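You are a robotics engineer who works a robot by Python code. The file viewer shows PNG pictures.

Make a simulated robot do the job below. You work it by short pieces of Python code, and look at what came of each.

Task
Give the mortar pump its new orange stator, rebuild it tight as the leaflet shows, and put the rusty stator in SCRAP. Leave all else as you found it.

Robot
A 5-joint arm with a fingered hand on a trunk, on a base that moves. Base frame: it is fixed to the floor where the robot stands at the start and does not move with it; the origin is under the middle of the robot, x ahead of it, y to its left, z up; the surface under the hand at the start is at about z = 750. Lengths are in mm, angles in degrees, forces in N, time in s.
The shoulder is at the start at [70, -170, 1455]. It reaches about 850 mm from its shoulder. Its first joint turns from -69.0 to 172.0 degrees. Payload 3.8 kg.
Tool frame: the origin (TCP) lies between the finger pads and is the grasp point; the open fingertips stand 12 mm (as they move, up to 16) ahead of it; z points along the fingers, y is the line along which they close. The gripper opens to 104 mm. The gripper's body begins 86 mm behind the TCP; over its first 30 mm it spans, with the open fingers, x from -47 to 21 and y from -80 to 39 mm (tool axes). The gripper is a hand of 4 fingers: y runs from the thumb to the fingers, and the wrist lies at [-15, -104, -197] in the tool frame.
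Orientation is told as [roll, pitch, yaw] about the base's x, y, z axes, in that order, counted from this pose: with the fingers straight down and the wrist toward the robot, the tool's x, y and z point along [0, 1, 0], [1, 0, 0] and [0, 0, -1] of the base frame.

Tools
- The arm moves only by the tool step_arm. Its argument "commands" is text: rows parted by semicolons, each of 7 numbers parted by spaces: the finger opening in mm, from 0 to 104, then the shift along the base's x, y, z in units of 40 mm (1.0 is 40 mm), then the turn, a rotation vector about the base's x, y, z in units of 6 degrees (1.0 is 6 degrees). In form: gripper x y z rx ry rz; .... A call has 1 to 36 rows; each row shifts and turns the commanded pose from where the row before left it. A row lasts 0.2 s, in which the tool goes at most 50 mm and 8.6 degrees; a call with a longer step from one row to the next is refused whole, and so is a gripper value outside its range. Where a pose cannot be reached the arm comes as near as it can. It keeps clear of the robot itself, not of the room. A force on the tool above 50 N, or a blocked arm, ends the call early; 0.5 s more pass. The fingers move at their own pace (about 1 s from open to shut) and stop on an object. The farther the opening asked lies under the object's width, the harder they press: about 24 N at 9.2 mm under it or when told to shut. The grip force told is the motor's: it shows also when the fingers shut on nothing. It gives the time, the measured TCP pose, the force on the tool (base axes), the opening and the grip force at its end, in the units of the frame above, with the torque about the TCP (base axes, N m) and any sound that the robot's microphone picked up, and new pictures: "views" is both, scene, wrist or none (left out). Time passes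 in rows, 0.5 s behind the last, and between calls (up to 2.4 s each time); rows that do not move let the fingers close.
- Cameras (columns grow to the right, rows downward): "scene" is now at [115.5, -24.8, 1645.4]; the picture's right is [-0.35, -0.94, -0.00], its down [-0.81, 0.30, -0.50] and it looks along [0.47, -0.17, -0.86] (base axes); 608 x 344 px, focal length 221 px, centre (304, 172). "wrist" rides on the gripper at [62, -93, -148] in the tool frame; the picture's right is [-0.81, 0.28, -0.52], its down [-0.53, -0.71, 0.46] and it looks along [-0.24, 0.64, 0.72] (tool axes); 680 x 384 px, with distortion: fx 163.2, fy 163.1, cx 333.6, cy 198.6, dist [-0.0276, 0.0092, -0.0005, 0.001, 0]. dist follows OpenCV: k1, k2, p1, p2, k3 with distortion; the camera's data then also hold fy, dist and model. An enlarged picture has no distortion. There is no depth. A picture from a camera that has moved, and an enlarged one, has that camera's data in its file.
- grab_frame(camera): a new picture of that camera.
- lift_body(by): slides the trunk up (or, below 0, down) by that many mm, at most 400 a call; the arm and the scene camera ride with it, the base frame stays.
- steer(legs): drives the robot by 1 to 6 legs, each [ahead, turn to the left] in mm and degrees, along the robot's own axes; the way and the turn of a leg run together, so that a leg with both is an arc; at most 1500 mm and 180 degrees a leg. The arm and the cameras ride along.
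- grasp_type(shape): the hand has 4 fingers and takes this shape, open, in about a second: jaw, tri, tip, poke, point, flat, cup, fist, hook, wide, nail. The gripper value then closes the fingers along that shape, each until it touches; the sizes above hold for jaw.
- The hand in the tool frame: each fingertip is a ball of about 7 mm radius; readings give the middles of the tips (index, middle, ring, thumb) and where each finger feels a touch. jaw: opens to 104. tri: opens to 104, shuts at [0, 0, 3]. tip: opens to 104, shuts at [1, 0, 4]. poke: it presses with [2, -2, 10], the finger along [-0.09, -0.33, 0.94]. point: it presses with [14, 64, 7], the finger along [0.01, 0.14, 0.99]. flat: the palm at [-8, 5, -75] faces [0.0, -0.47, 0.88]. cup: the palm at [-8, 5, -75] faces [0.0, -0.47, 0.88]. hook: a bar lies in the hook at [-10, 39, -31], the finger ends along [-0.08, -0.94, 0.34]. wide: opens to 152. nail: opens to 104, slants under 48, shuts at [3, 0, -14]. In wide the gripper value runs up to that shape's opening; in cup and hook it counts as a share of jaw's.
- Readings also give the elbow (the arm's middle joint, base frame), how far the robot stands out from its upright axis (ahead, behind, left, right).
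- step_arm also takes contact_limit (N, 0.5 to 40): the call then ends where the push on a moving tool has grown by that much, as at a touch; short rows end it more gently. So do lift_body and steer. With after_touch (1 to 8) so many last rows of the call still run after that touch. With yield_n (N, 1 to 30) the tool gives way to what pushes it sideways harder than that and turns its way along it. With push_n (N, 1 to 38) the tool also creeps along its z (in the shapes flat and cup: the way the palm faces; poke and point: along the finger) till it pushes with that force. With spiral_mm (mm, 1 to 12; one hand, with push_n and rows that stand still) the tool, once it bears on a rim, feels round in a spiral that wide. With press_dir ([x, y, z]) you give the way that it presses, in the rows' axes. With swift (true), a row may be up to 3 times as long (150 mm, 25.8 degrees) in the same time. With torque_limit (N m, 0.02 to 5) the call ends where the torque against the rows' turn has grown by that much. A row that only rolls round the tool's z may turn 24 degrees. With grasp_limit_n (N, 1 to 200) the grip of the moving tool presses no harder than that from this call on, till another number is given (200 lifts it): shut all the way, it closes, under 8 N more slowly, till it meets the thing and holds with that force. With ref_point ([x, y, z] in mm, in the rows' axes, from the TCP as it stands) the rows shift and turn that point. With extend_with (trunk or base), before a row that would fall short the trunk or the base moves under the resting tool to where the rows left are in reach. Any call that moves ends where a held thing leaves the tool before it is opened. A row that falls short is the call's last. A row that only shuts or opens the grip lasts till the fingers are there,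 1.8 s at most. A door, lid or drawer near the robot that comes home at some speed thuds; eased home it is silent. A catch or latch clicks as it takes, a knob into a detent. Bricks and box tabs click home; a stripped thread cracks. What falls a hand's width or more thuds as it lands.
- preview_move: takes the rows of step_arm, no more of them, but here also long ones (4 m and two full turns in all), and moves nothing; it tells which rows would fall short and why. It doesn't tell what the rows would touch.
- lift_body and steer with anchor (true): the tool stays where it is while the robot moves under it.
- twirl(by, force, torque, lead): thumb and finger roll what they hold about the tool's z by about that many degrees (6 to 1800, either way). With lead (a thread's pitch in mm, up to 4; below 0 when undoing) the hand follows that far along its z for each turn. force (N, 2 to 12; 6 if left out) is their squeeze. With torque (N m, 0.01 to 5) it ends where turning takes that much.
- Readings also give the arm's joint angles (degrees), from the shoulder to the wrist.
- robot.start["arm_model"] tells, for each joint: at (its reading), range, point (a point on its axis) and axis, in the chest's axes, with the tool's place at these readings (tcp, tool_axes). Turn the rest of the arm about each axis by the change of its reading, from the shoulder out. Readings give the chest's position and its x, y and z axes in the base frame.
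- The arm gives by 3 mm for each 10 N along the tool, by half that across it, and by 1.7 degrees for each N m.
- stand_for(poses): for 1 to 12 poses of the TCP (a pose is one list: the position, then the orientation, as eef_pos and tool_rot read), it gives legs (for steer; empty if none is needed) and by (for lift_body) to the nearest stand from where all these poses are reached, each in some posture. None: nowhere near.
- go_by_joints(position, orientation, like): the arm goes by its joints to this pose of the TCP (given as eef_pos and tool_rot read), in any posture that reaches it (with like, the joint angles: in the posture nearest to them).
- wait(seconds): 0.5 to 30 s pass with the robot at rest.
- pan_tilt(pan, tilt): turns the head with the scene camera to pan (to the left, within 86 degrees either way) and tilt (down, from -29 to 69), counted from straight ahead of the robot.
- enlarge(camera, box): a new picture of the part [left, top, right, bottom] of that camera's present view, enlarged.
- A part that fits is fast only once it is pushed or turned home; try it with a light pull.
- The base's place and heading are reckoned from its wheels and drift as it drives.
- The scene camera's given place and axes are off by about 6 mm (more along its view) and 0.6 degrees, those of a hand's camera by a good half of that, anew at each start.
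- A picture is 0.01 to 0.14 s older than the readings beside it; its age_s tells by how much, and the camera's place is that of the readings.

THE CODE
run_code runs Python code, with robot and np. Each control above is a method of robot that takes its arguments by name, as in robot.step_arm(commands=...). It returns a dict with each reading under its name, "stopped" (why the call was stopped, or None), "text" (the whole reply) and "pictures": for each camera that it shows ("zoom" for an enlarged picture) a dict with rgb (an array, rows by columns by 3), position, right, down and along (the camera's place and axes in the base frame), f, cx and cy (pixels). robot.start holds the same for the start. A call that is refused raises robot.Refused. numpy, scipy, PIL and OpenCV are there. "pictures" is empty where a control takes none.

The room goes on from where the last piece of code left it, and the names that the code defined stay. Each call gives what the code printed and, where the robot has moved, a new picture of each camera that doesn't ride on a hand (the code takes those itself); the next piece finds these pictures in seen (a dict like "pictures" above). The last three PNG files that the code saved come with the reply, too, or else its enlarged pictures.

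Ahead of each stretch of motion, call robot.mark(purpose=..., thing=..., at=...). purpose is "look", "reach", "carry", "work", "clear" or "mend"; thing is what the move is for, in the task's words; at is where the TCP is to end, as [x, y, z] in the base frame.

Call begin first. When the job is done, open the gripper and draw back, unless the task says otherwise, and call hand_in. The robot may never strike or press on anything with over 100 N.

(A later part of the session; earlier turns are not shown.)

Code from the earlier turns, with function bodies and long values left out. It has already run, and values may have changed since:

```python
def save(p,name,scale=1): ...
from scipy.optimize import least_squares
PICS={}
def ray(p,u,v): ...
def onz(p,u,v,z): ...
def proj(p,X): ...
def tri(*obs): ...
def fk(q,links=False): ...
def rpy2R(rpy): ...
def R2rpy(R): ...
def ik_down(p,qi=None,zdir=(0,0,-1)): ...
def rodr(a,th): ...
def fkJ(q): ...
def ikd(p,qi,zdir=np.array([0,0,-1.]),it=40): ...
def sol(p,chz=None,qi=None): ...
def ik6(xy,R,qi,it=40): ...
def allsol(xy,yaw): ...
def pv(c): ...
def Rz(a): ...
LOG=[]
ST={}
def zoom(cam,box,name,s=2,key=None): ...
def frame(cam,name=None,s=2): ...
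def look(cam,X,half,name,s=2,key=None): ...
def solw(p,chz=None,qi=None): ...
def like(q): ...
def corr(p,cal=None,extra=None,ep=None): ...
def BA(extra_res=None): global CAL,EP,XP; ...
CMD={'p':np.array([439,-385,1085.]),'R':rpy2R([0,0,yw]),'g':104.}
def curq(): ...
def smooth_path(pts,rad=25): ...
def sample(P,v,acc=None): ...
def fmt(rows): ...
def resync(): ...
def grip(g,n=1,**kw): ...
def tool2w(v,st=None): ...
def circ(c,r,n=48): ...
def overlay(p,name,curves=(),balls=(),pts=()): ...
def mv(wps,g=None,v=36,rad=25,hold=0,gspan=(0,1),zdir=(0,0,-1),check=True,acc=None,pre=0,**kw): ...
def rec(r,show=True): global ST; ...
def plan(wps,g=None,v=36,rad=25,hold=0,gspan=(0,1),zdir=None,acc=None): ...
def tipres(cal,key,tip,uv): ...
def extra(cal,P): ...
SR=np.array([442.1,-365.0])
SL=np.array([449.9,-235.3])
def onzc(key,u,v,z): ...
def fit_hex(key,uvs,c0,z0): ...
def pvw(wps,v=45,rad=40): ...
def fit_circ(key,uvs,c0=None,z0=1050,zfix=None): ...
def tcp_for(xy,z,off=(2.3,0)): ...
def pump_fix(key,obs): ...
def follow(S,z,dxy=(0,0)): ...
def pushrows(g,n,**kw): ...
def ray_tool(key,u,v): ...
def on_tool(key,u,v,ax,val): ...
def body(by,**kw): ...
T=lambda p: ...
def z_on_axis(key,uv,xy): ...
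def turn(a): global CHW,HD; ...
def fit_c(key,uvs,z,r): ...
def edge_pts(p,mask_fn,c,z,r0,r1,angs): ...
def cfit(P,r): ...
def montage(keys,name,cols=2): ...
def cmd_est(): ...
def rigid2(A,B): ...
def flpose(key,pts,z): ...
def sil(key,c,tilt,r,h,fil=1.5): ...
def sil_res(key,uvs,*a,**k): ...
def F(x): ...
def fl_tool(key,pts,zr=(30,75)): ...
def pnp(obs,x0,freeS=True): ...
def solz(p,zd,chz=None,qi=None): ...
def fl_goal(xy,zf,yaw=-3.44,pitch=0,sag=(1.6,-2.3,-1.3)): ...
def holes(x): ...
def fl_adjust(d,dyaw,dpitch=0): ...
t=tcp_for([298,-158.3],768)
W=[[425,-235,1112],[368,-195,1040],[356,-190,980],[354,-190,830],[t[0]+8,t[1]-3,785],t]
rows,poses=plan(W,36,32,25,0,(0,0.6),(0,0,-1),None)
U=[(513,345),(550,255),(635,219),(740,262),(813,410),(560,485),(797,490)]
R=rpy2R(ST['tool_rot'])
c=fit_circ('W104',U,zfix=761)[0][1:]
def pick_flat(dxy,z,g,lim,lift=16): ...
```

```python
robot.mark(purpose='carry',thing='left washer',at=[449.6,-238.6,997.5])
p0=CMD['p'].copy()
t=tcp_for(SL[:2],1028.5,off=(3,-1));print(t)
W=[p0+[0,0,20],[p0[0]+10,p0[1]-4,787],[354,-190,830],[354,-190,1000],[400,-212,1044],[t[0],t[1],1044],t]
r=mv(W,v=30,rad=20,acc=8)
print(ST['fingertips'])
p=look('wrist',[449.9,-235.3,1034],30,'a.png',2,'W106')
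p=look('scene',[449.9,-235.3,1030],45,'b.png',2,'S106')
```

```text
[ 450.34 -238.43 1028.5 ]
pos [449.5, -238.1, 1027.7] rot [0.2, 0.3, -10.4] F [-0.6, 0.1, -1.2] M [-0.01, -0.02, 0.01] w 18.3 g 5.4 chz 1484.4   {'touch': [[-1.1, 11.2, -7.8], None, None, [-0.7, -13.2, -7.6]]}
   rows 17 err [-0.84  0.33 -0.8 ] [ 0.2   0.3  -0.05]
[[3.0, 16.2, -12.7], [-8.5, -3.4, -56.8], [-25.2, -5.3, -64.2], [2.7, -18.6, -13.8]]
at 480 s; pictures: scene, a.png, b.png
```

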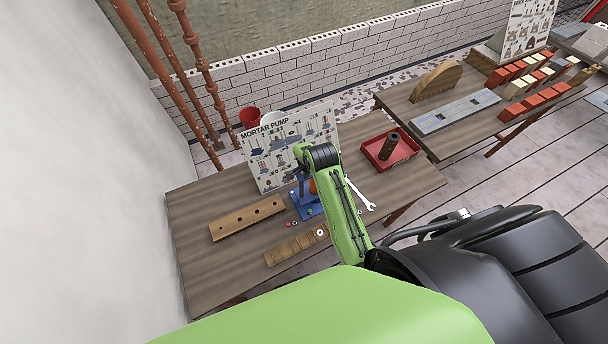

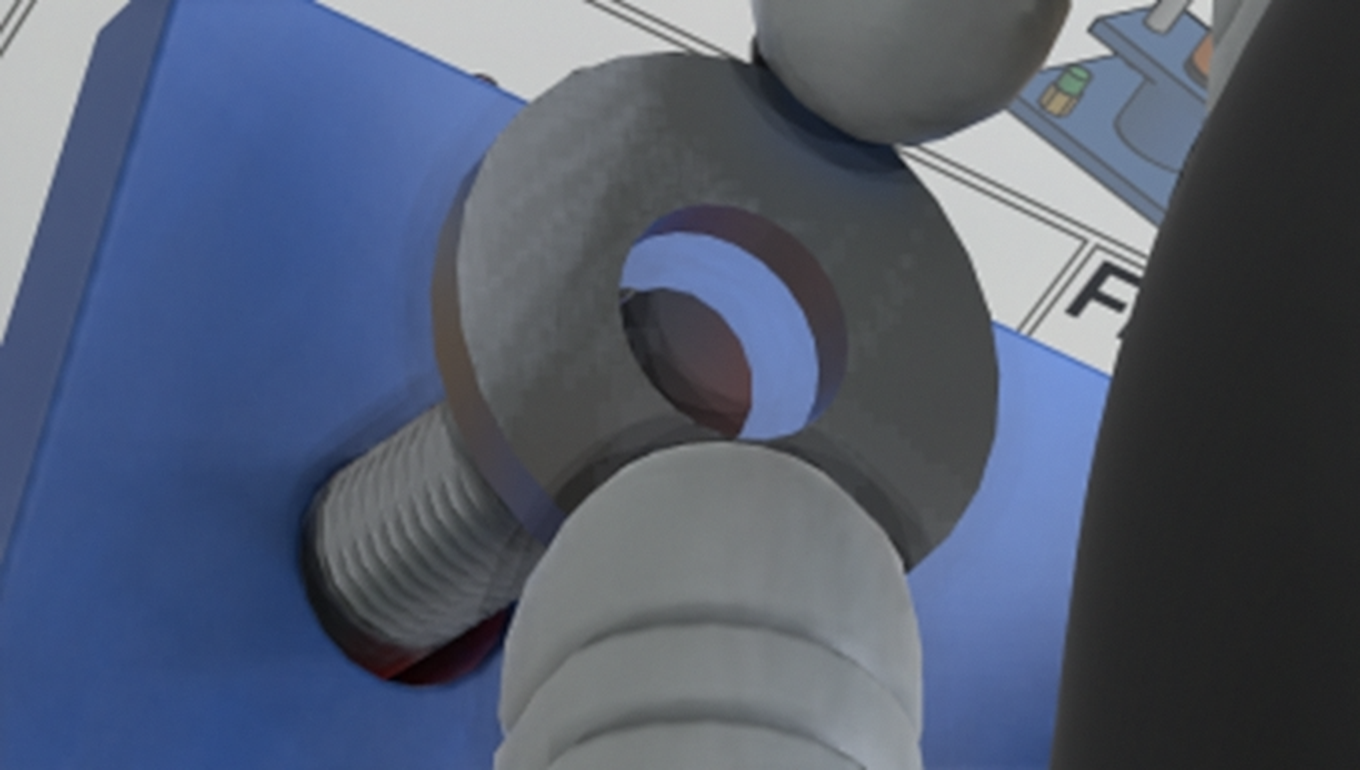

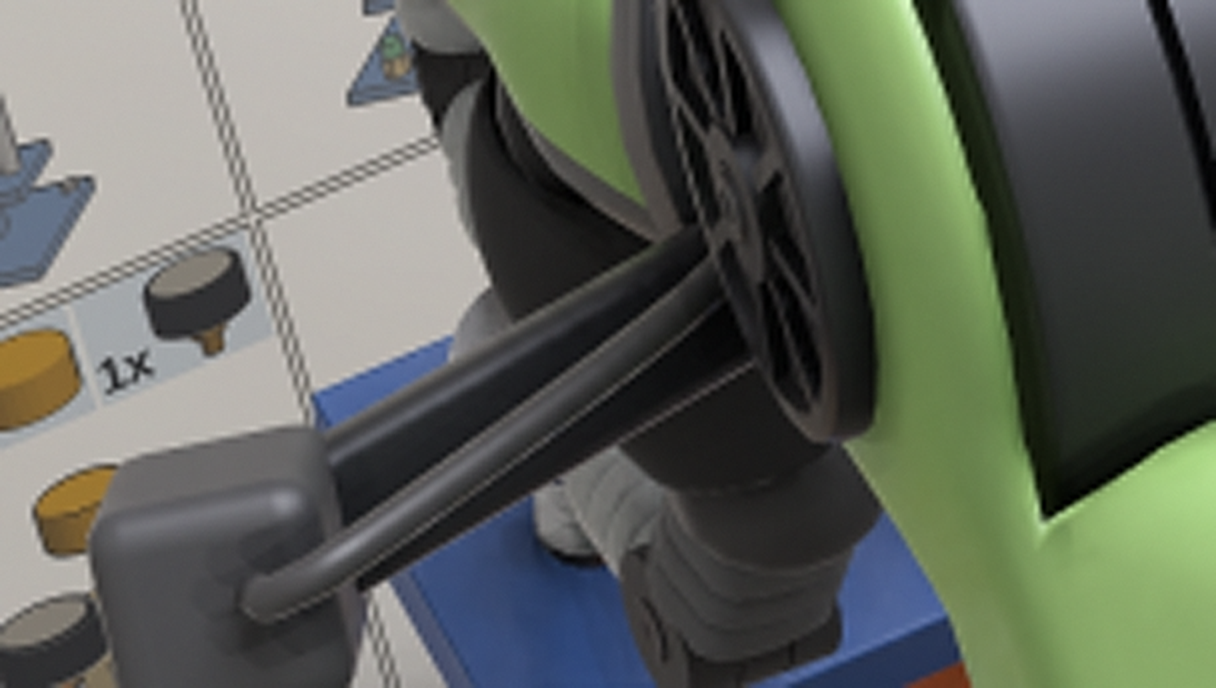

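```python
def circ_res(key,uvs,c,n,r):
    q=corr(PICS[key]);o=[]
    for uv in uvs:
        p,d=ray(q,*uv);P=p+d*((c-p)@n)/(d@n);o.append(np.linalg.norm(P-c)-r)
    return np.array(o)
def washer_fit(key,outer,hole,holeb,z0,S):
    def f(x):
        n=np.array([x[3],x[4],1]);n/=np.linalg.norm(n)
        return np.r_[circ_res(key,outer,x[:3],n,13),circ_res(key,hole,x[:3],n,x[5]),circ_res(key,holeb,x[:3]-2.5*n,n,x[5]),(x[2]-z0)*0.15]
    s=least_squares(f,[S[0],S[1],z0,0,0,5.4]);x=s.x;n=np.array([x[3],x[4],1]);n/=np.linalg.norm(n)
    print('top',x[:3],'tilt',np.degrees(x[3:5]),'rh',x[5].round(2),'res',np.abs(s.fun).max().round(2));return x[:3]-2.5*n
b=washer_fit('W106',[(458,260),(487,150),(575,70),(680,52),(930,210),(998,385),(950,550),(490,405),(545,495)],[(620,300),(715,205),(847,345),(770,440),(655,385)],[(632,247),(685,233),(780,280),(819,370)],ST['eef_pos'][2]+9.8,SL)
st=fit_c('W106',[(635,293),(665,289),(720,315),(751,380),(740,432)],1030.5,4.03);print(b,st,b[:2]-st[0])
print('flange hole',fit_c('W106',[(303,530),(318,610),(360,668),(420,686),(480,665)],1003.9,6))
```

```text
top [ 448.44 -233.71 1039.82] tilt [3.42 4.78] rh 5.46 res 0.35
[ 448.29 -233.92 1037.33] (array([ 450.32, -236.12]), 0.03) [-2.03  2.19]
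flange hole (array([ 449.44, -236.73]), 0.1)
at 480 s; pictures: none, as the robot has not moved
```

```python
p0=CMD['p'].copy()
t=p0+[0.9,-1.3,0]
r=mv([[t[0],t[1],1026],[t[0],t[1],996]],v=4,acc=3,rad=1,contact_limit=2.0)
print(ST['fingertips'])
p=look('wrist',[449.9,-235.3,1020],36,'a.png',2,'W107')
```

```text
pos [450.3, -239.0, 997.8] rot [0.1, 0.1, -10.6] F [0.0, -0.9, 0.1] M [-0.03, 0.01, 0.02] w 18.4 g 5.3 chz 1484.4 STOP: stopped in row 9: the force on the tool changed by as much as was asked; the commanded pose now lies on the row's line, as far along as the tool got {'touch': [[-0.1, 11.0, -8.3], None, None, [-0.1, -14.1, -6.6]]}
[[2.5, 15.3, -13.9], [-8.5, -3.4, -56.8], [-25.2, -5.3, -64.2], [1.2, -18.8, -13.7]]
at 483 s; pictures: scene, a.png
```

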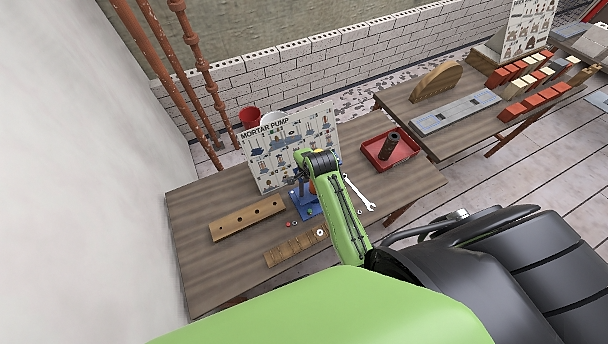

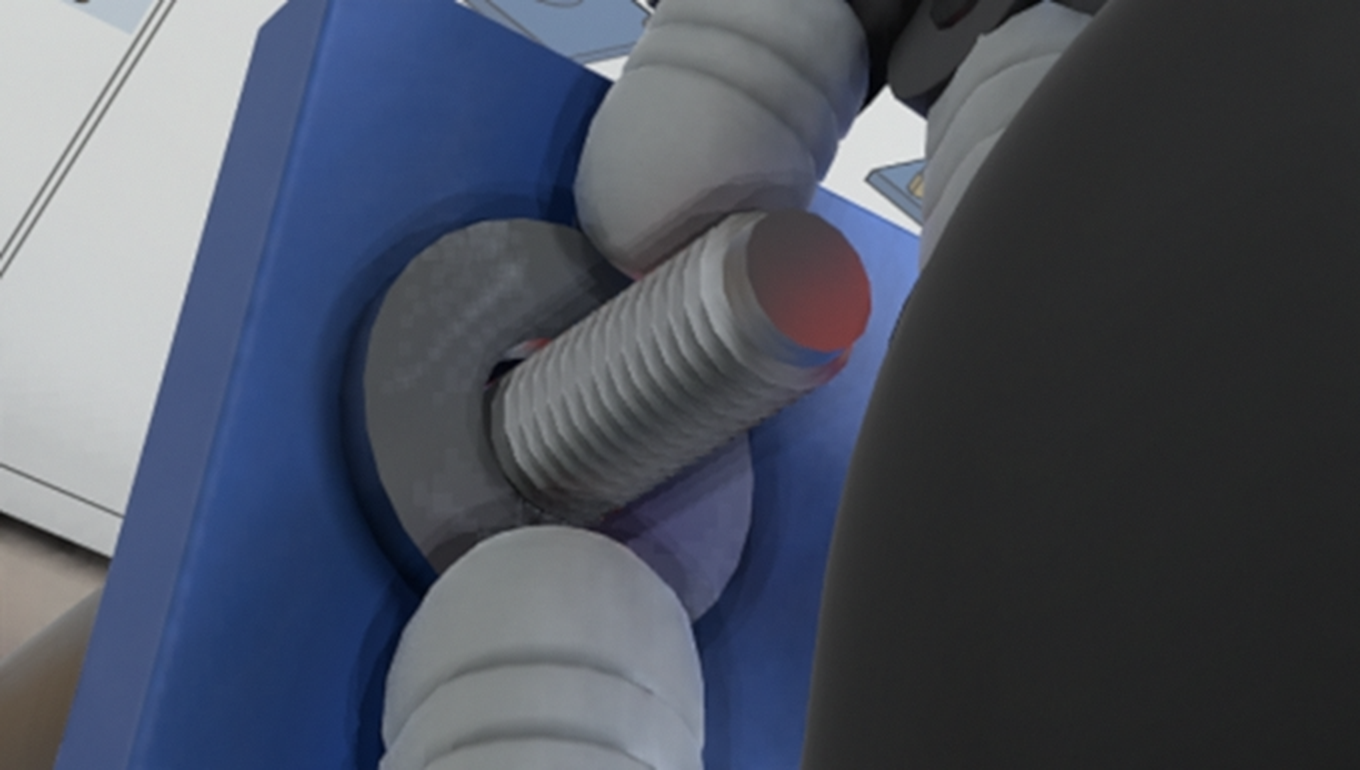

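```python
robot.mark(purpose='clear',thing='left washer',at=[450,-239,1040])
r=grip(36,1)
c=cmd_est();print(c,CMD['p'])
robot.mark(purpose='reach',thing='right washer',at=[294.2,-234.3,751.3])
p0=CMD['p'].copy()
t=tcp_for([294.0,-231.5],768);print(t)
W=[[p0[0],p0[1],1044],[400,-212,1044],[354,-192,1000],[350,-200,840],[t[0]+4,t[1]+3,790],t]
r=mv(W,v=32,rad=20)
p=look('wrist',[294,-231,765],50,'a.png',2,'W108')
p=look('scene',[450,-245,1010],60,'b.png',2,'S108')
```

```text
pos [450.3, -239.1, 997.5] rot [0.1, 0.1, -10.6] F [-0.2, 0.4, 0.5] M [-0.04, 0.0, 0.04] w 36.4 g 0.0 chz 1484.4   {'mean force': [0.08, 0.31, 0.43]}
   tips [[1.7, 24.4, -13.6], [-8.8, -3.4, -48.0], [-24.3, -6.4, -56.1], [0.8, -25.5, -15.3]]
[ 450.33 -239.23  998.  ] [ 451.24 -239.73  997.8 ]
[ 293.5  -233.74  768.  ]
pos [294.0, -233.9, 767.2] rot [0.1, 0.3, -12.7] F [-0.6, 0.2, -0.1] M [0.02, 0.03, 0.05] w 36.7 g 0.1 chz 1484.4   
   rows 16 err [ 0.5  -0.16 -0.8 ] [ 0.1   0.3  -0.14]
at 488 s; pictures: scene, a.png, b.png
```

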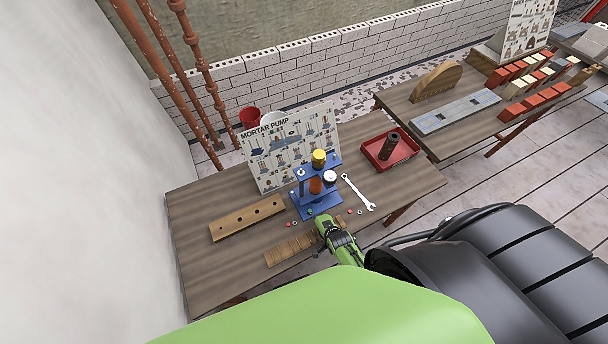

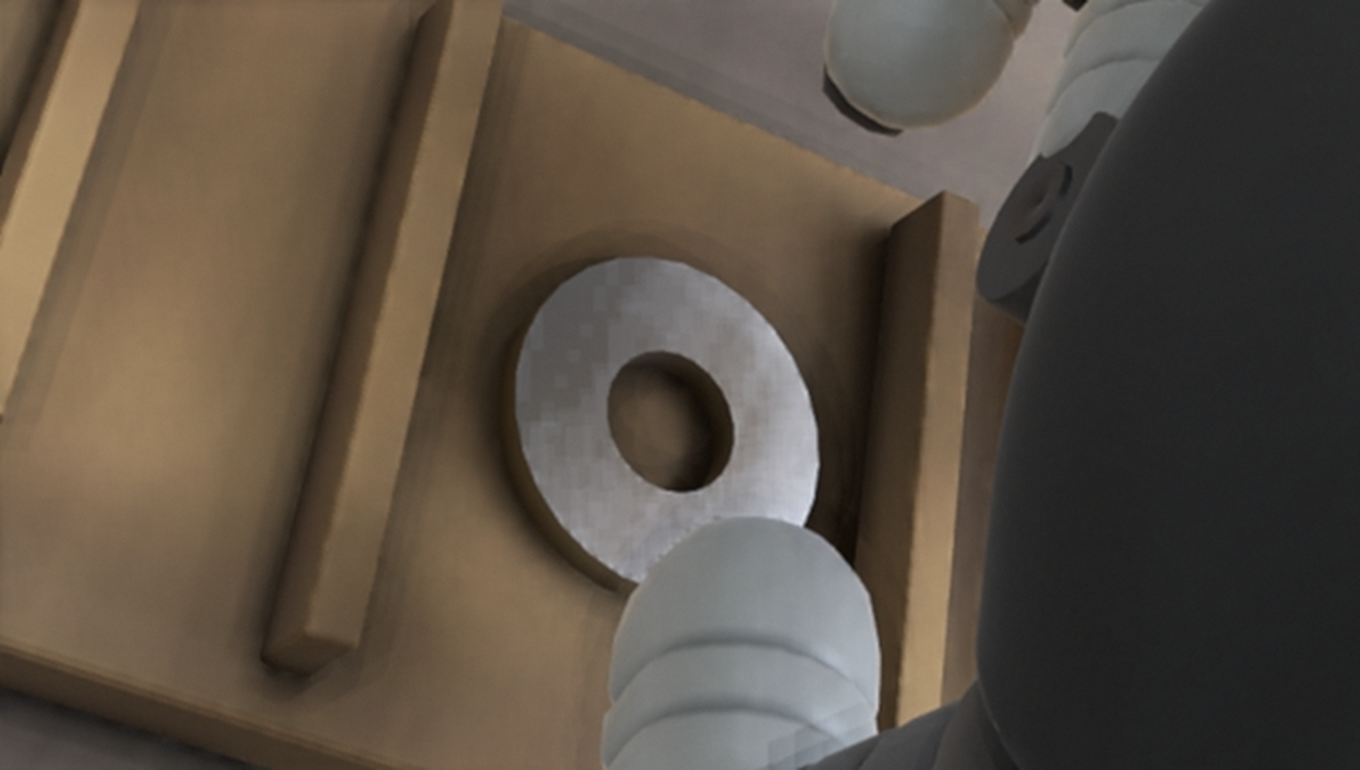

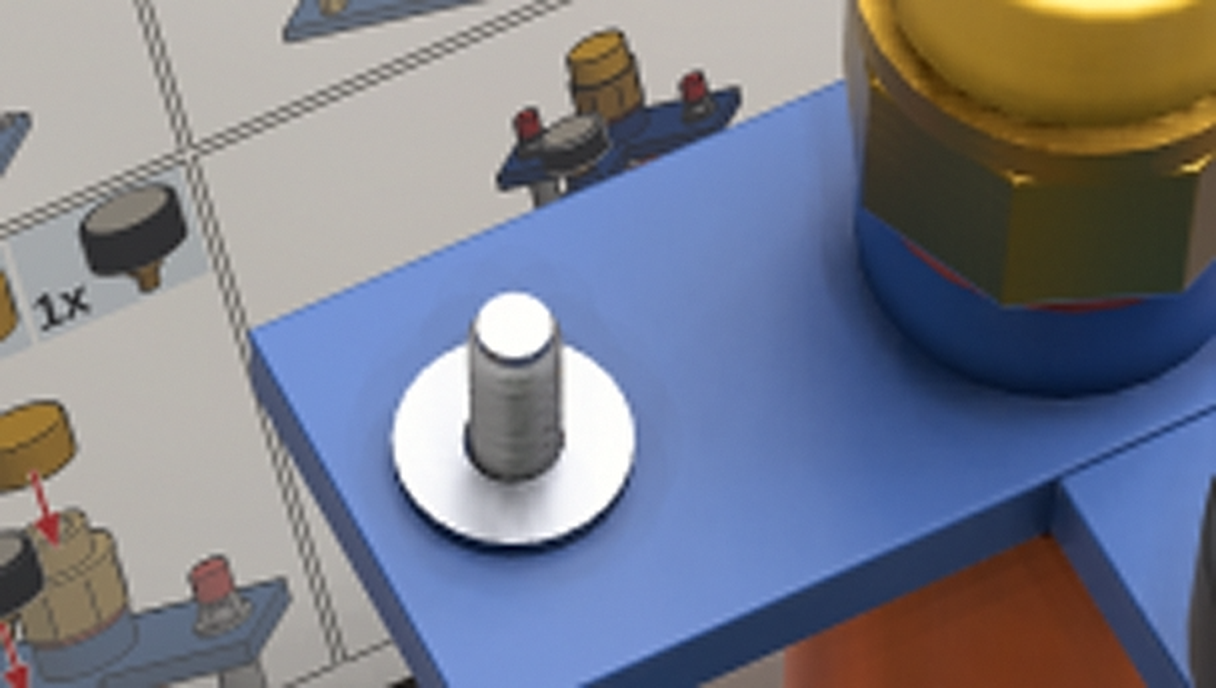

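```python
U=[(515,390),(550,297),(635,257),(745,300),(818,450),(565,530),(805,522)]
R=rpy2R(ST['tool_rot']);f=fit_circ('W108',U,zfix=761);c=f[0][1:];o=R.T@(np.r_[c,761]-ST['eef_pos']);print(f,o)
d=R@[o[0]-2.2,o[1]+0.6,0];print(d)
pick_flat(d[:2],751.3,36,5)
p=look('wrist',[294,-231,762],50,'a.png',2,'W109')
```

```text
(array([  13.1 ,  291.24, -231.66]), np.float64(0.02)) [ 1.57 -3.15  6.22]
[-2.63 -0.06  0.01]
pos [291.9, -233.6, 751.0] rot [0.1, 0.3, -12.7] F [-0.1, -0.2, 2.1] M [0.0, -0.02, 0.03] w 36.5 g 0.1 chz 1484.4 STOP: stopped in row 4: the force on the tool changed by as much as was asked; the commanded pose now lies on the row's line, as far along as the tool got {'touch': [[5.7, 20.6, -7.9], None, None, None]}
pos [292.1, -233.8, 751.4] rot [0.1, 0.1, -12.7] F [-0.2, 1.2, 3.1] M [-0.01, -0.03, 0.04] w 36.0 g 0.1 chz 1484.4   {'mean force': [-0.04, 0.03, 2.66], 'touch': [[4.7, 21.0, -6.2], None, None, None]}
   tips [[1.7, 24.4, -13.6], [-8.7, -4.2, -46.8], [-24.8, -7.0, -54.6], [0.8, -25.5, -15.3]]
pos [290.5, -234.4, 751.2] rot [0.1, 0.0, -12.8] F [-2.3, 0.0, 4.0] M [0.04, -0.01, 0.03] w 18.4 g 4.6 chz 1484.4   {'mean force': [-0.69, -0.17, 3.61], 'touch': [[0.7, 11.0, -8.1], None, None, [0.2, -12.8, -7.5]]}
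   tips [[3.2, 16.8, -12.9], [-8.3, -4.0, -55.3], [-25.1, -5.8, -62.5], [3.3, -19.0, -14.6]]
at 492 s; pictures: scene, a.png
```

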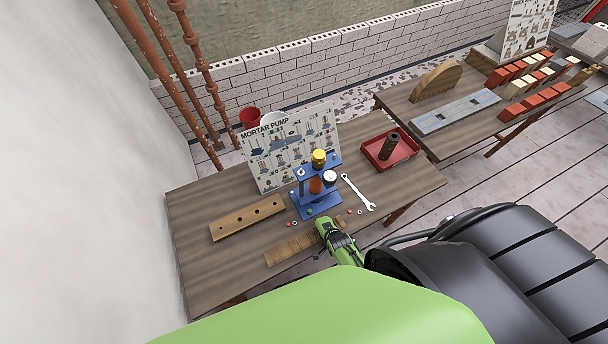

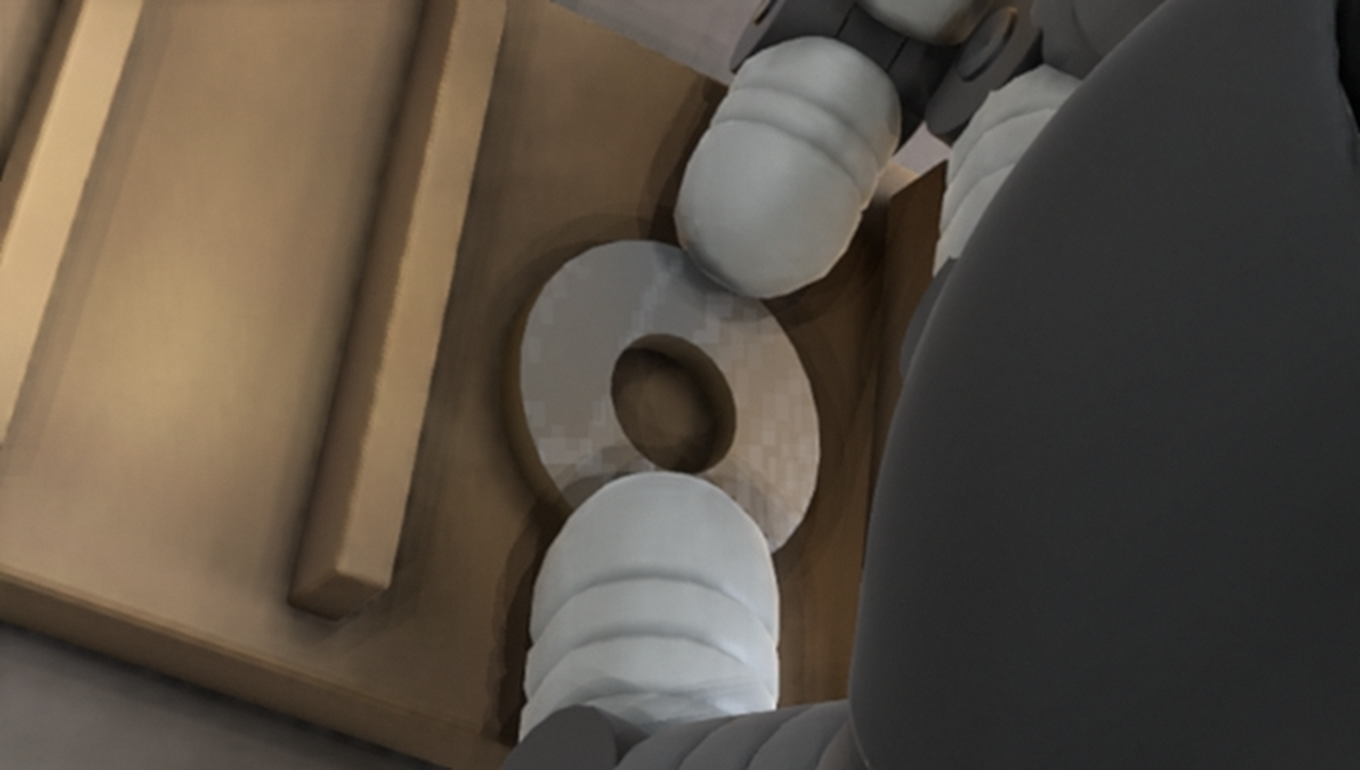

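```python
robot.mark(purpose='carry',thing='right washer',at=[442,-368.4,997.5])
p0=CMD['p'].copy()
t=tcp_for(SR[:2],1028.5,off=(3.6,-1.3));print(t)
W=[p0+[0,0,22],[308,-290,802],[315,-385,860],[322,-395,1000],[400,-405,1044],[t[0],t[1],1044],t]
r=mv(W,v=30,rad=20,acc=8)
print(ST['fingertips'])
p=look('wrist',[442.1,-365,1034],30,'a.png',2,'W110')
```

```text
[ 441.09 -368.69 1028.5 ]
pos [440.7, -367.9, 1027.9] rot [-0.1, 0.1, -34.9] F [0.1, 0.4, -0.2] M [0.01, 0.04, 0.0] w 18.1 g 5.1 chz 1484.4   {'touch': [[0.3, 11.0, -7.0], None, None, [1.1, -12.6, -6.5]]}
   rows 19 err [-0.39  0.79 -0.6 ] [-0.1   0.1   0.23]
[[3.2, 16.8, -12.9], [-8.9, -2.8, -56.7], [-25.8, -4.8, -63.5], [1.4, -17.9, -13.9]]
at 496 s; pictures: scene, a.png
```

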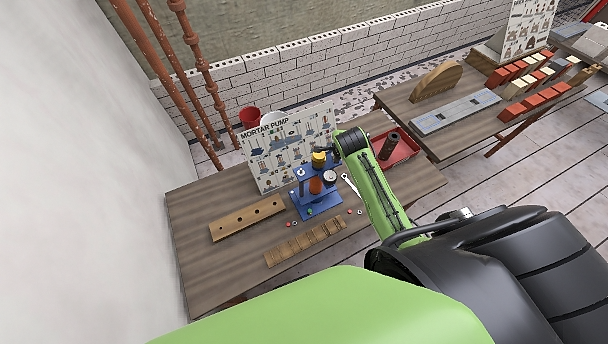

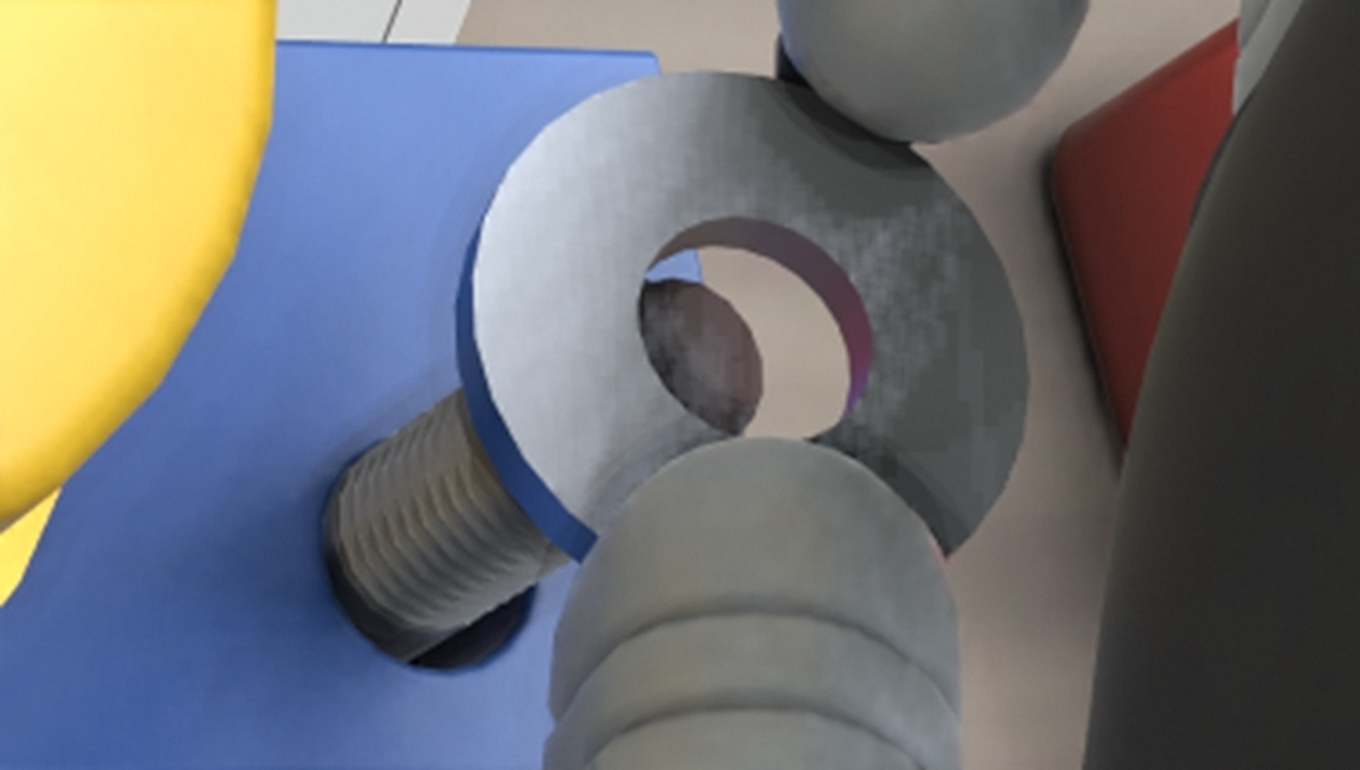

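```python
def washer_fit(key,outer,hole,holeb,z0,S,ro=13.2):
    def f(x):
        n=np.array([x[3],x[4],1]);n/=np.linalg.norm(n)
        return np.r_[circ_res(key,outer,x[:3],n,ro),circ_res(key,hole,x[:3],n,x[5]),circ_res(key,holeb,x[:3]-2.5*n,n,x[5]),(x[2]-z0)*0.15]
    s=least_squares(f,[S[0],S[1],z0,0,0,5.4]);x=s.x;n=np.array([x[3],x[4],1]);n/=np.linalg.norm(n)
    print('top',x[:3],'tilt',np.degrees(x[3:5]),'rh',x[5].round(2),'res',np.abs(s.fun).max().round(2));return x[:3]-2.5*n
b=washer_fit('W110',[(473,290),(500,180),(590,97),(700,70),(960,200),(1028,370),(975,528),(505,430),(585,530)],[(640,310),(740,216),(873,345),(830,430),(680,400)],[(660,262),(715,246),(800,278),(850,365)],ST['eef_pos'][2]+9.8,SR)
st=fit_c('W110',[(648,284),(680,280),(735,312),(763,375),(745,428)],1030.5,4.03);print(b,st,b[:2]-st[0])
b=washer_fit('W106',[(458,260),(487,150),(575,70),(680,52),(930,210),(998,385),(950,550),(490,405),(545,495)],[(620,300),(715,205),(847,345),(770,440),(655,385)],[(632,247),(685,233),(780,280),(819,370)],1027.7+9.8,SL);print('L was',b[:2]-[450.32,-236.12])
```

```text
top [ 442.5  -366.39 1036.76] tilt [ 7.73 10.3 ] rh 5.48 res 0.24
[ 442.17 -366.83 1034.32] (array([ 443.07, -366.76]), 0.03) [-0.9  -0.07]
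top [ 449.13 -234.39 1038.61] tilt [3.78 4.35] rh 5.53 res 0.21
L was [-1.36  1.54]
at 496 s; pictures: none, as the robot has not moved
```

```python
p0=CMD['p'].copy()
t=p0+[0.8,-0.1,0]
r=mv([[t[0],t[1],1026],[t[0],t[1],996]],v=4,acc=3,rad=1,contact_limit=2.0)
print(ST['fingertips'])
p=look('wrist',[442.1,-365,1020],36,'a.png',2,'W111')
```

```text
pos [442.9, -368.4, 997.6] rot [0.0, 0.2, -33.5] F [-0.4, -0.2, 1.0] M [0.02, 0.01, 0.0] w 18.2 g 4.5 chz 1484.4 STOP: stopped in row 9: the force on the tool changed by as much as was asked; the commanded pose now lies on the row's line, as far along as the tool got {'touch': [[-0.1, 11.3, -8.3], None, None, [2.1, -13.3, -7.9]]}
[[2.8, 16.1, -13.5], [-8.9, -2.8, -56.7], [-25.8, -4.8, -63.5], [2.0, -17.8, -16.1]]
at 499 s; pictures: scene, a.png
```

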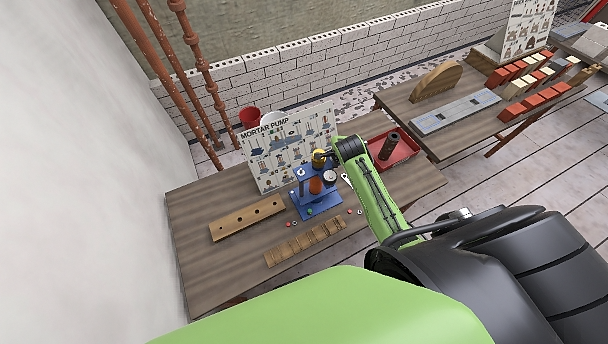

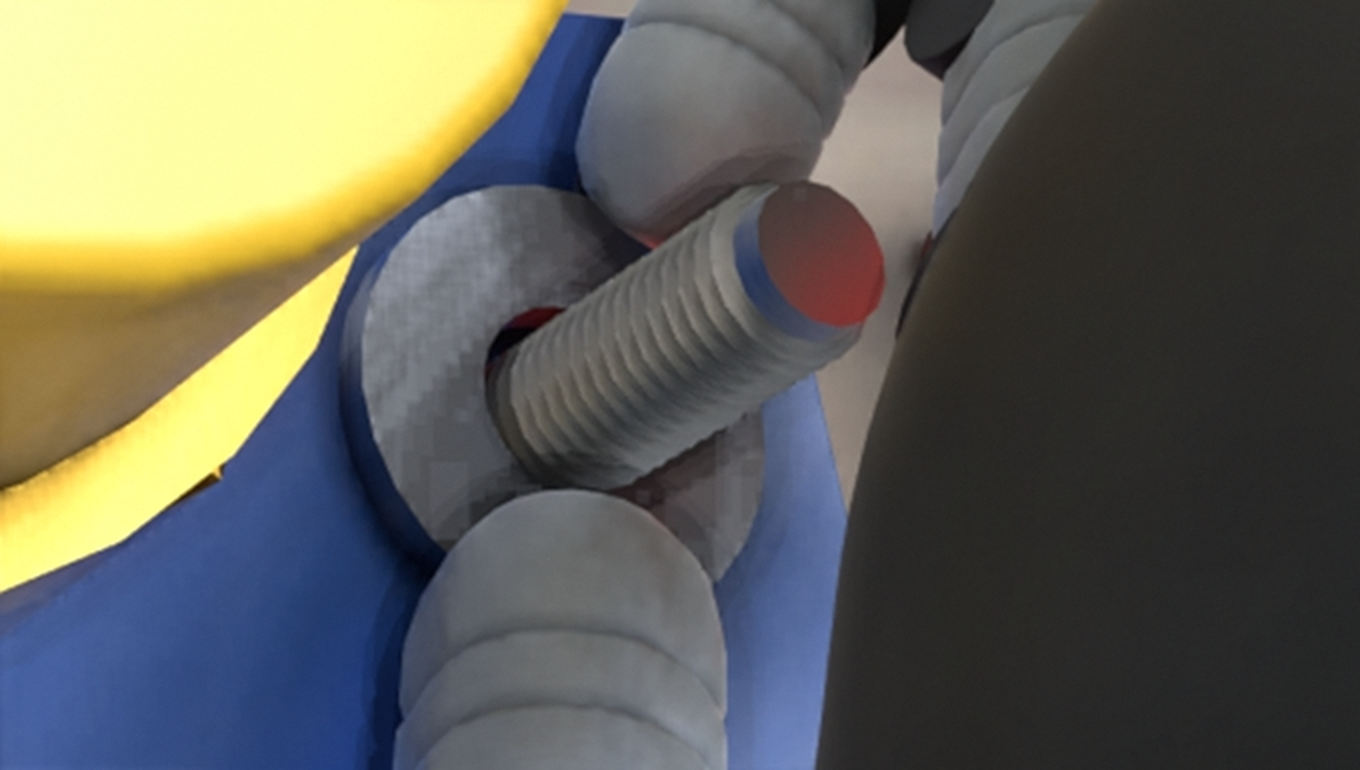

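```python
robot.mark(purpose='clear',thing='right washer',at=[442,-368.5,1040])
r=grip(35,1)
c=cmd_est();print(c,CMD['p'])
robot.mark(purpose='reach',thing='right nut',at=[280.7,-428.8,743.5])
p0=CMD['p'].copy()
t=np.array([280.5,-428.5,764])
W=[[p0[0],p0[1],1044],[400,-405,1044],[315,-425,990],[280,-428,830],t]
r=mv(W,g=29,gspan=(0.4,0.9),v=32,rad=20)
print(ST['fingertips'])
p=look('wrist',[282,-426,758],40,'a.png',2,'W112')
p=look('scene',[442,-360,1010],60,'b.png',2,'S112')
```

```text
pos [443.2, -368.8, 997.4] rot [-0.1, 0.2, -33.5] F [0.5, -0.2, 0.3] M [0.01, 0.02, 0.0] w 34.4 g 0.1 chz 1484.4   {'mean force': [-0.19, 0.03, 0.21]}
   tips [[1.5, 25.2, -14.1], [-8.7, -3.9, -46.5], [-25.4, -6.9, -56.5], [1.8, -26.2, -15.2]]
[ 441.96 -368.45  998.93] [ 441.89 -368.79  997.6 ]
pos [278.7, -428.2, 765.4] rot [0.1, 0.2, -35.1] F [0.0, 0.3, 0.5] M [0.04, -0.01, 0.02] w 29.5 g 0.0 chz 1484.4   
   rows 16 err [-1.8  0.3  1.4] [ 0.1   0.2  -0.29]
[[1.7, 20.9, -13.6], [-8.7, -3.9, -46.5], [-25.7, -6.7, -54.6], [2.0, -22.3, -14.8]]
at 504 s; pictures: scene, a.png, b.png
```

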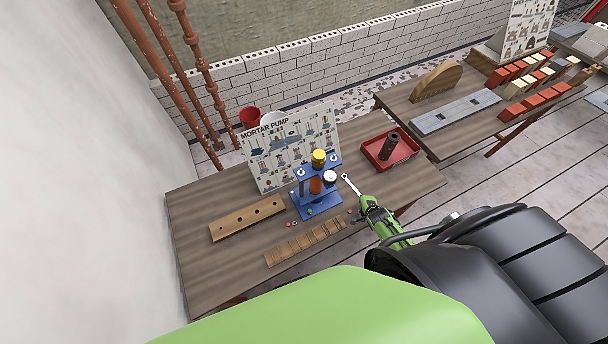

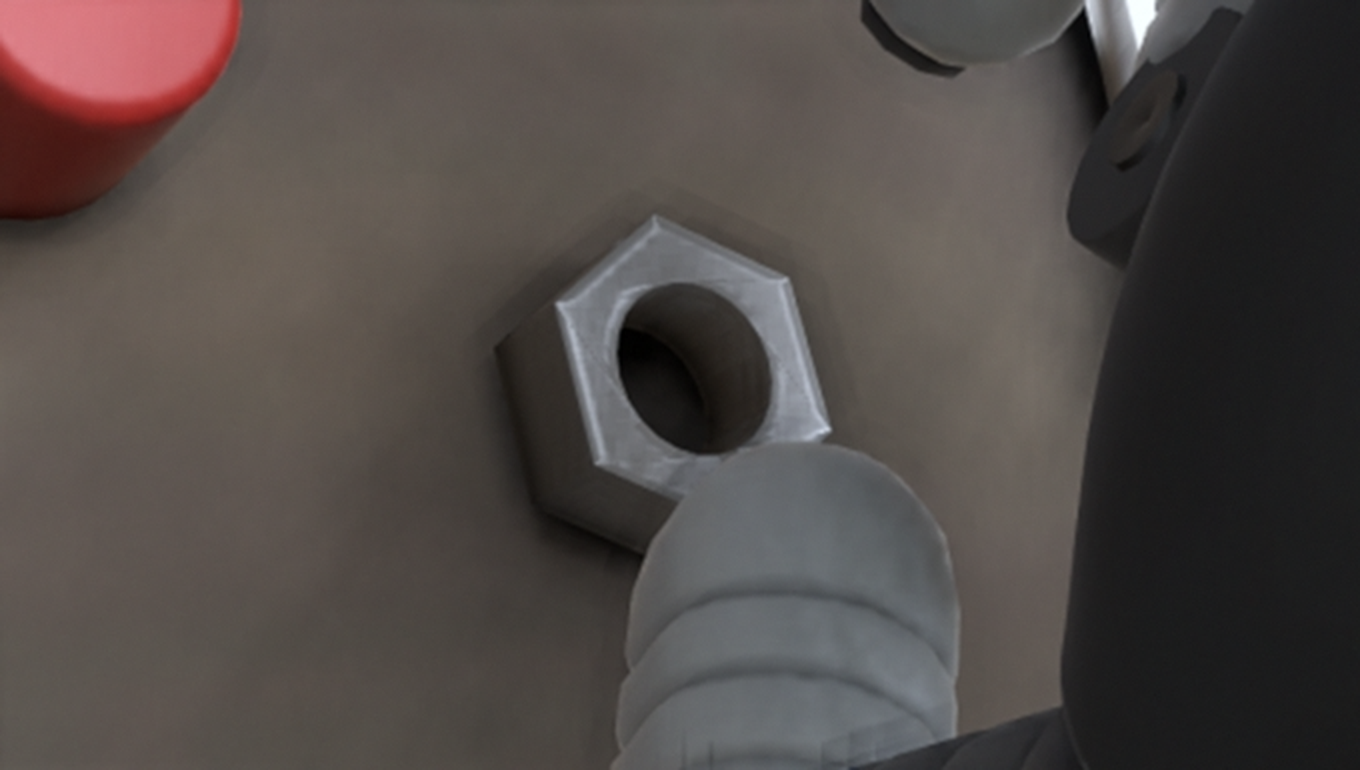

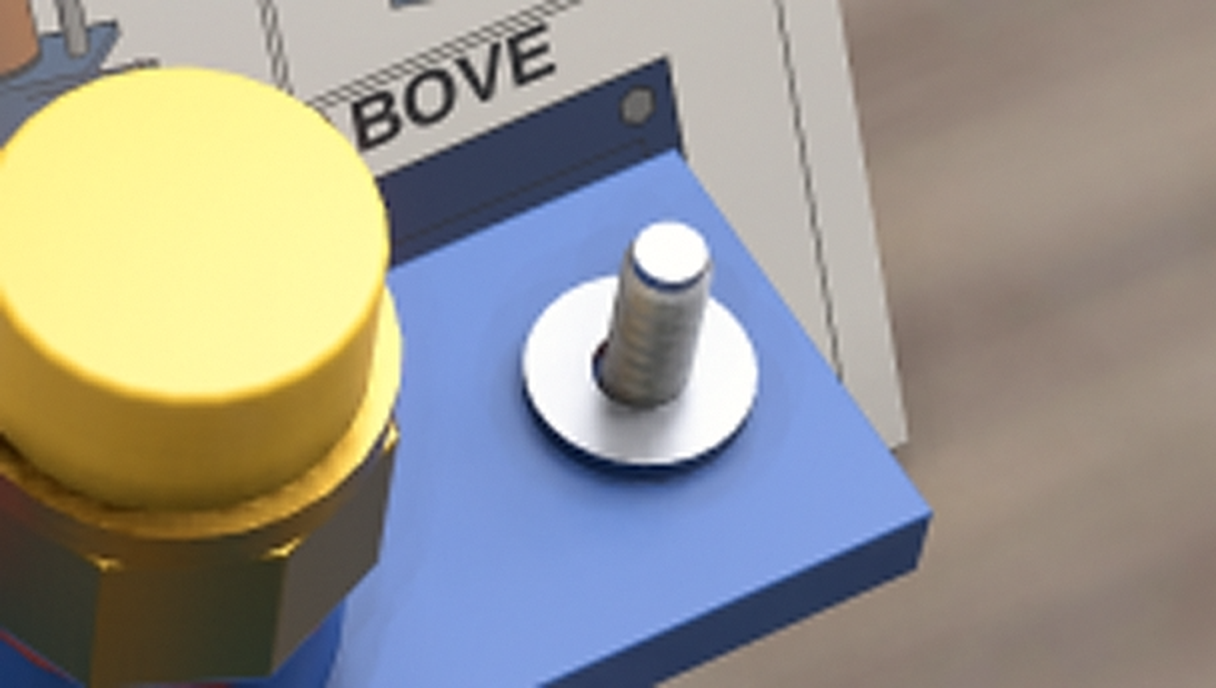

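```python
def hexfit(key,uvs,z):
    P=np.array([onzc(key,*uv,z) for uv in uvs])[:,:2]
    s=least_squares(lambda x:np.linalg.norm(P-x[1:],axis=1)-x[0],[9.8,*P.mean(0)]);c=s.x[1:]
    a=np.degrees(np.arctan2(*(P-c).T[::-1]));m=np.degrees(np.angle(np.exp(6j*np.radians(a)).mean()))/6%60
    return c,s.x[0],m
c,rr,a=hexfit('W112',[(655,215),(790,278),(831,433),(597,465),(556,303)],758);R=rpy2R(ST['tool_rot']);o=R.T@(np.r_[c,758]-ST['eef_pos']);print(c,rr,a,'tool',o,'flat normal vs pinch',(a+30-ST['tool_rot'][2]+30)%60-30)
print(fit_circ('W112',[(617,350),(680,283),(772,385),(710,456),(650,425)],zfix=758))
for l in LOG:
    if 140<l['time_s']<151 or 247<l['time_s']<259: print(l['time_s'],l['eef_pos'],l['wrist_force'],l['width'],l['grip_force'],l.get('touch'),(l['stopped'] or '')[:20])
```

```text
[ 281.23 -426.48] 9.852958472186591 1.1538765369500108 tool [2.85 1.11 7.4 ] flat normal vs pinch 6.253876536950017
(array([   5.38,  281.24, -426.48]), np.float64(0.08))
141.1 [450.4, -239.2, 1010.0] [-1.5, -0.5, -0.8] 12.2 10.0 [[3.2, 7.8, -13.8], None, None, [2.8, -8.6, -16.6]] 
142.6 [449.4, -237.8, 1030.8] [0.0, -0.5, -0.1] 12.2 10.0 [[2.2, 7.8, -13.9], None, None, [2.5, -8.9, -15.7]] 
145.2 [357.7, -171.3, 754.3] [-0.1, 0.0, 0.2] 11.9 10.0 [[3.9, 7.8, -13.6], None, None, [3.2, -9.1, -14.7]] 
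147.1 [358.5, -171.8, 746.9] [-0.4, -0.7, 1.3] 11.8 10.2 [[3.0, 7.6, -13.6], None, None, [3.8, -11.0, -15.0]] stopped in row 7: th
148.7 [380.3, -165.3, 750.9] [-0.4, -0.8, -1.0] 11.8 10.0 [[4.6, 8.4, -13.7], None, None, [3.9, -9.4, -15.3]] 
150.4 [379.8, -165.5, 743.1] [0.3, -0.2, 1.5] 12.1 9.3 [[3.8, 9.6, -14.8], None, None, [3.9, -8.4, -14.8]] stopped in row 6: th
247.1 [440.2, -366.8, 1003.8] [0.9, -0.3, -1.0] 22.0 0.1 None 
248.6 [440.3, -366.7, 1003.7] [0.1, -1.6, -0.1] 12.2 8.3 [[1.8, 7.9, -14.2], None, None, [3.1, -9.6, -15.1]] 
250.0 [441.5, -367.6, 1005.5] [-0.5, 1.1, -0.3] 11.1 10.0 [[3.2, 7.5, -13.0], None, None, [3.9, -8.9, -14.9]] stopped in row 5: th
252.0 [442.1, -368.0, 1031.9] [-0.5, 0.8, 0.0] 11.1 9.7 [[3.2, 7.5, -13.1], None, None, [3.7, -8.5, -14.4]] 
254.7 [280.2, -427.9, 752.9] [-0.3, 0.4, -0.4] 11.0 9.9 [[2.4, 8.7, -13.1], None, None, [3.8, -8.7, -14.4]] 
256.7 [280.7, -428.8, 743.7] [-0.2, 0.7, 1.2] 11.1 10.1 [[4.0, 8.6, -12.6], None, None, [4.0, -8.9, -15.2]] stopped in row 7: th
258.4 [281.9, -428.6, 743.9] [0.4, 0.5, 0.3] 31.3 0.1 [[5.5, 19.2, -6.5], None, None, None]
at 504 s; pictures: none, as the robot has not moved
```

```python
d=R@[o[0]-2.9,o[1]+0.5,0];print(d)
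pick_flat(d[:2],744,29,8)
p=look('wrist',[282,-426,756],40,'a.png',2,'W113')
```

```text
[ 1.28 -0.97 -0.01]
pos [282.0, -429.3, 744.2] rot [0.0, 0.1, -34.7] F [0.5, -0.4, -0.5] M [0.0, 0.02, -0.02] w 29.5 g 0.0 chz 1484.4   
   rows 5 err [0.22 0.17 2.2 ] [-0.    0.1   0.01]
pos [283.6, -429.6, 742.9] rot [0.1, 0.0, -34.7] F [1.0, -0.2, 3.7] M [-0.01, -0.1, 0.0] w 28.9 g 0.0 chz 1484.5   {'mean force': [0.21, -0.26, 2.48], 'touch': [[5.3, 17.1, -7.8], None, None, None]}
   tips [[2.2, 21.9, -14.0], [-8.7, -3.9, -46.5], [-25.7, -6.7, -54.6], [2.0, -22.3, -14.8]]
pos [283.2, -429.5, 742.5] rot [0.0, 0.1, -34.7] F [0.7, -1.0, 2.1] M [0.0, -0.03, 0.01] w 14.5 g 8.3 chz 1484.4   {'mean force': [0.66, -0.68, 3.28], 'touch': [[1.4, 9.3, -10.8], None, None, [2.7, -9.4, -12.6]]}
   tips [[2.8, 13.3, -14.8], [-8.1, -3.9, -49.7], [-24.2, -7.4, -58.3], [3.2, -15.1, -15.5]]
at 507 s; pictures: scene, a.png
```

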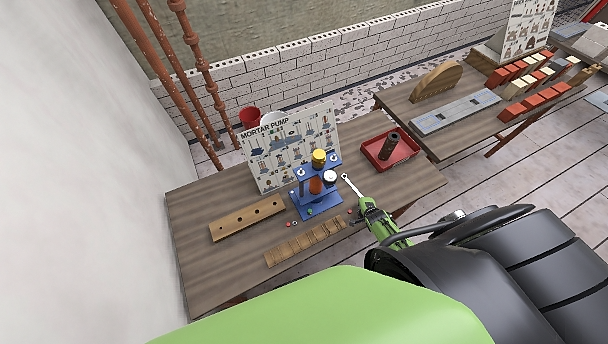

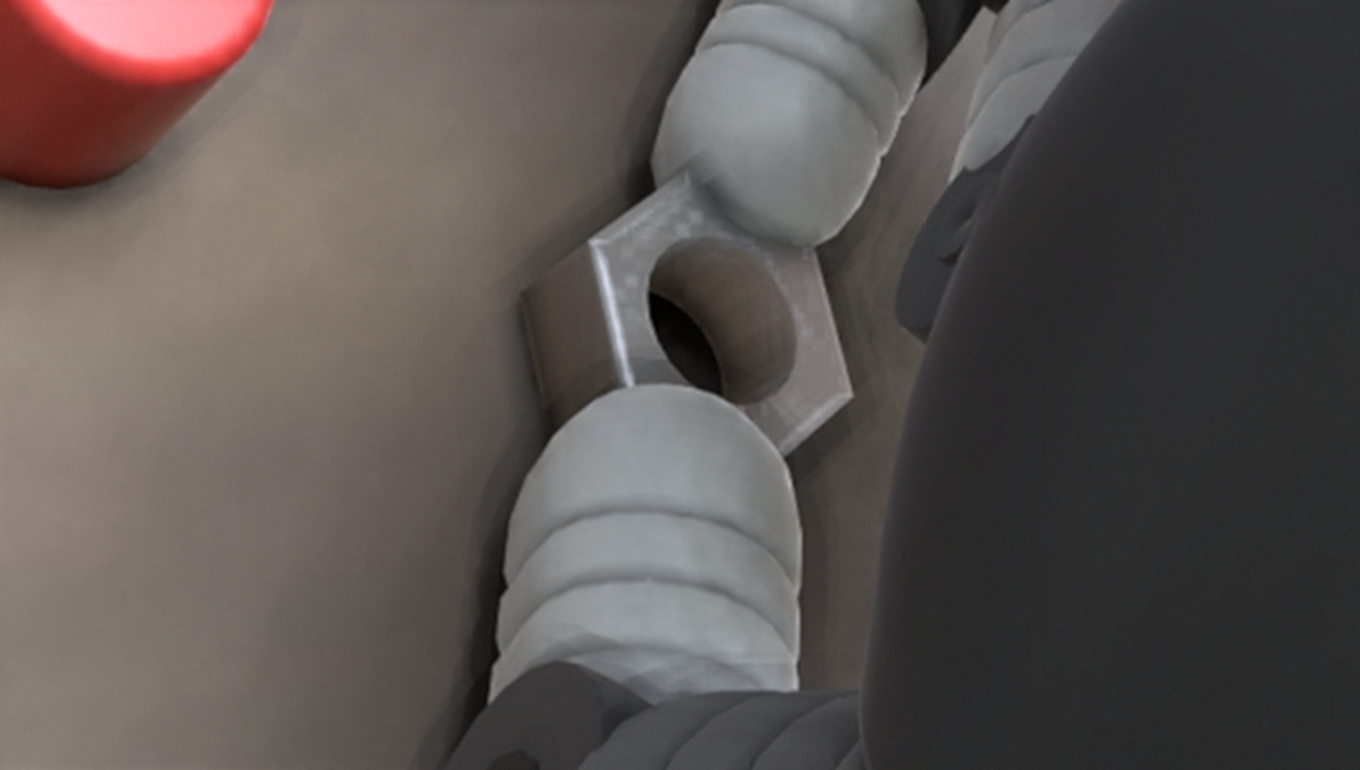

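```python
c=cmd_est();print(c,CMD['p']);CMD['p']=(c+CMD['p'])/2
robot.mark(purpose='carry',thing='right nut',at=[441,-367.6,1005.5])
p0=CMD['p'].copy()
t=tcp_for(SR[:2],1027.5,off=(3.0,-0.5));print(t)
W=[p0+[0,0,25],[284,-428,830],[315,-425,990],[400,-405,1044],[t[0],t[1],1044],t]
r=mv(W,v=30,rad=20,acc=8)
print(ST['fingertips'])
p=look('wrist',[442.1,-365,1034],30,'a.png',2,'W114')
```

```text
[ 281.69 -429.46  741.18] [ 281.78 -429.47  741.9 ]
[ 440.79 -367.75 1027.5 ]
pos [441.0, -367.0, 1027.7] rot [0.2, -0.1, -35.1] F [0.1, -0.1, 0.4] M [-0.02, -0.01, 0.03] w 12.4 g 8.3 chz 1484.4   {'touch': [[1.5, 8.1, -10.4], None, None, [1.5, -9.6, -13.4]]}
   rows 17 err [0.21 0.75 0.2 ] [ 0.2  -0.1  -0.18]
[[3.2, 12.8, -13.7], [-8.1, -3.4, -58.2], [-25.2, -5.3, -65.1], [2.9, -15.1, -15.3]]
at 511 s; pictures: scene, a.png
```

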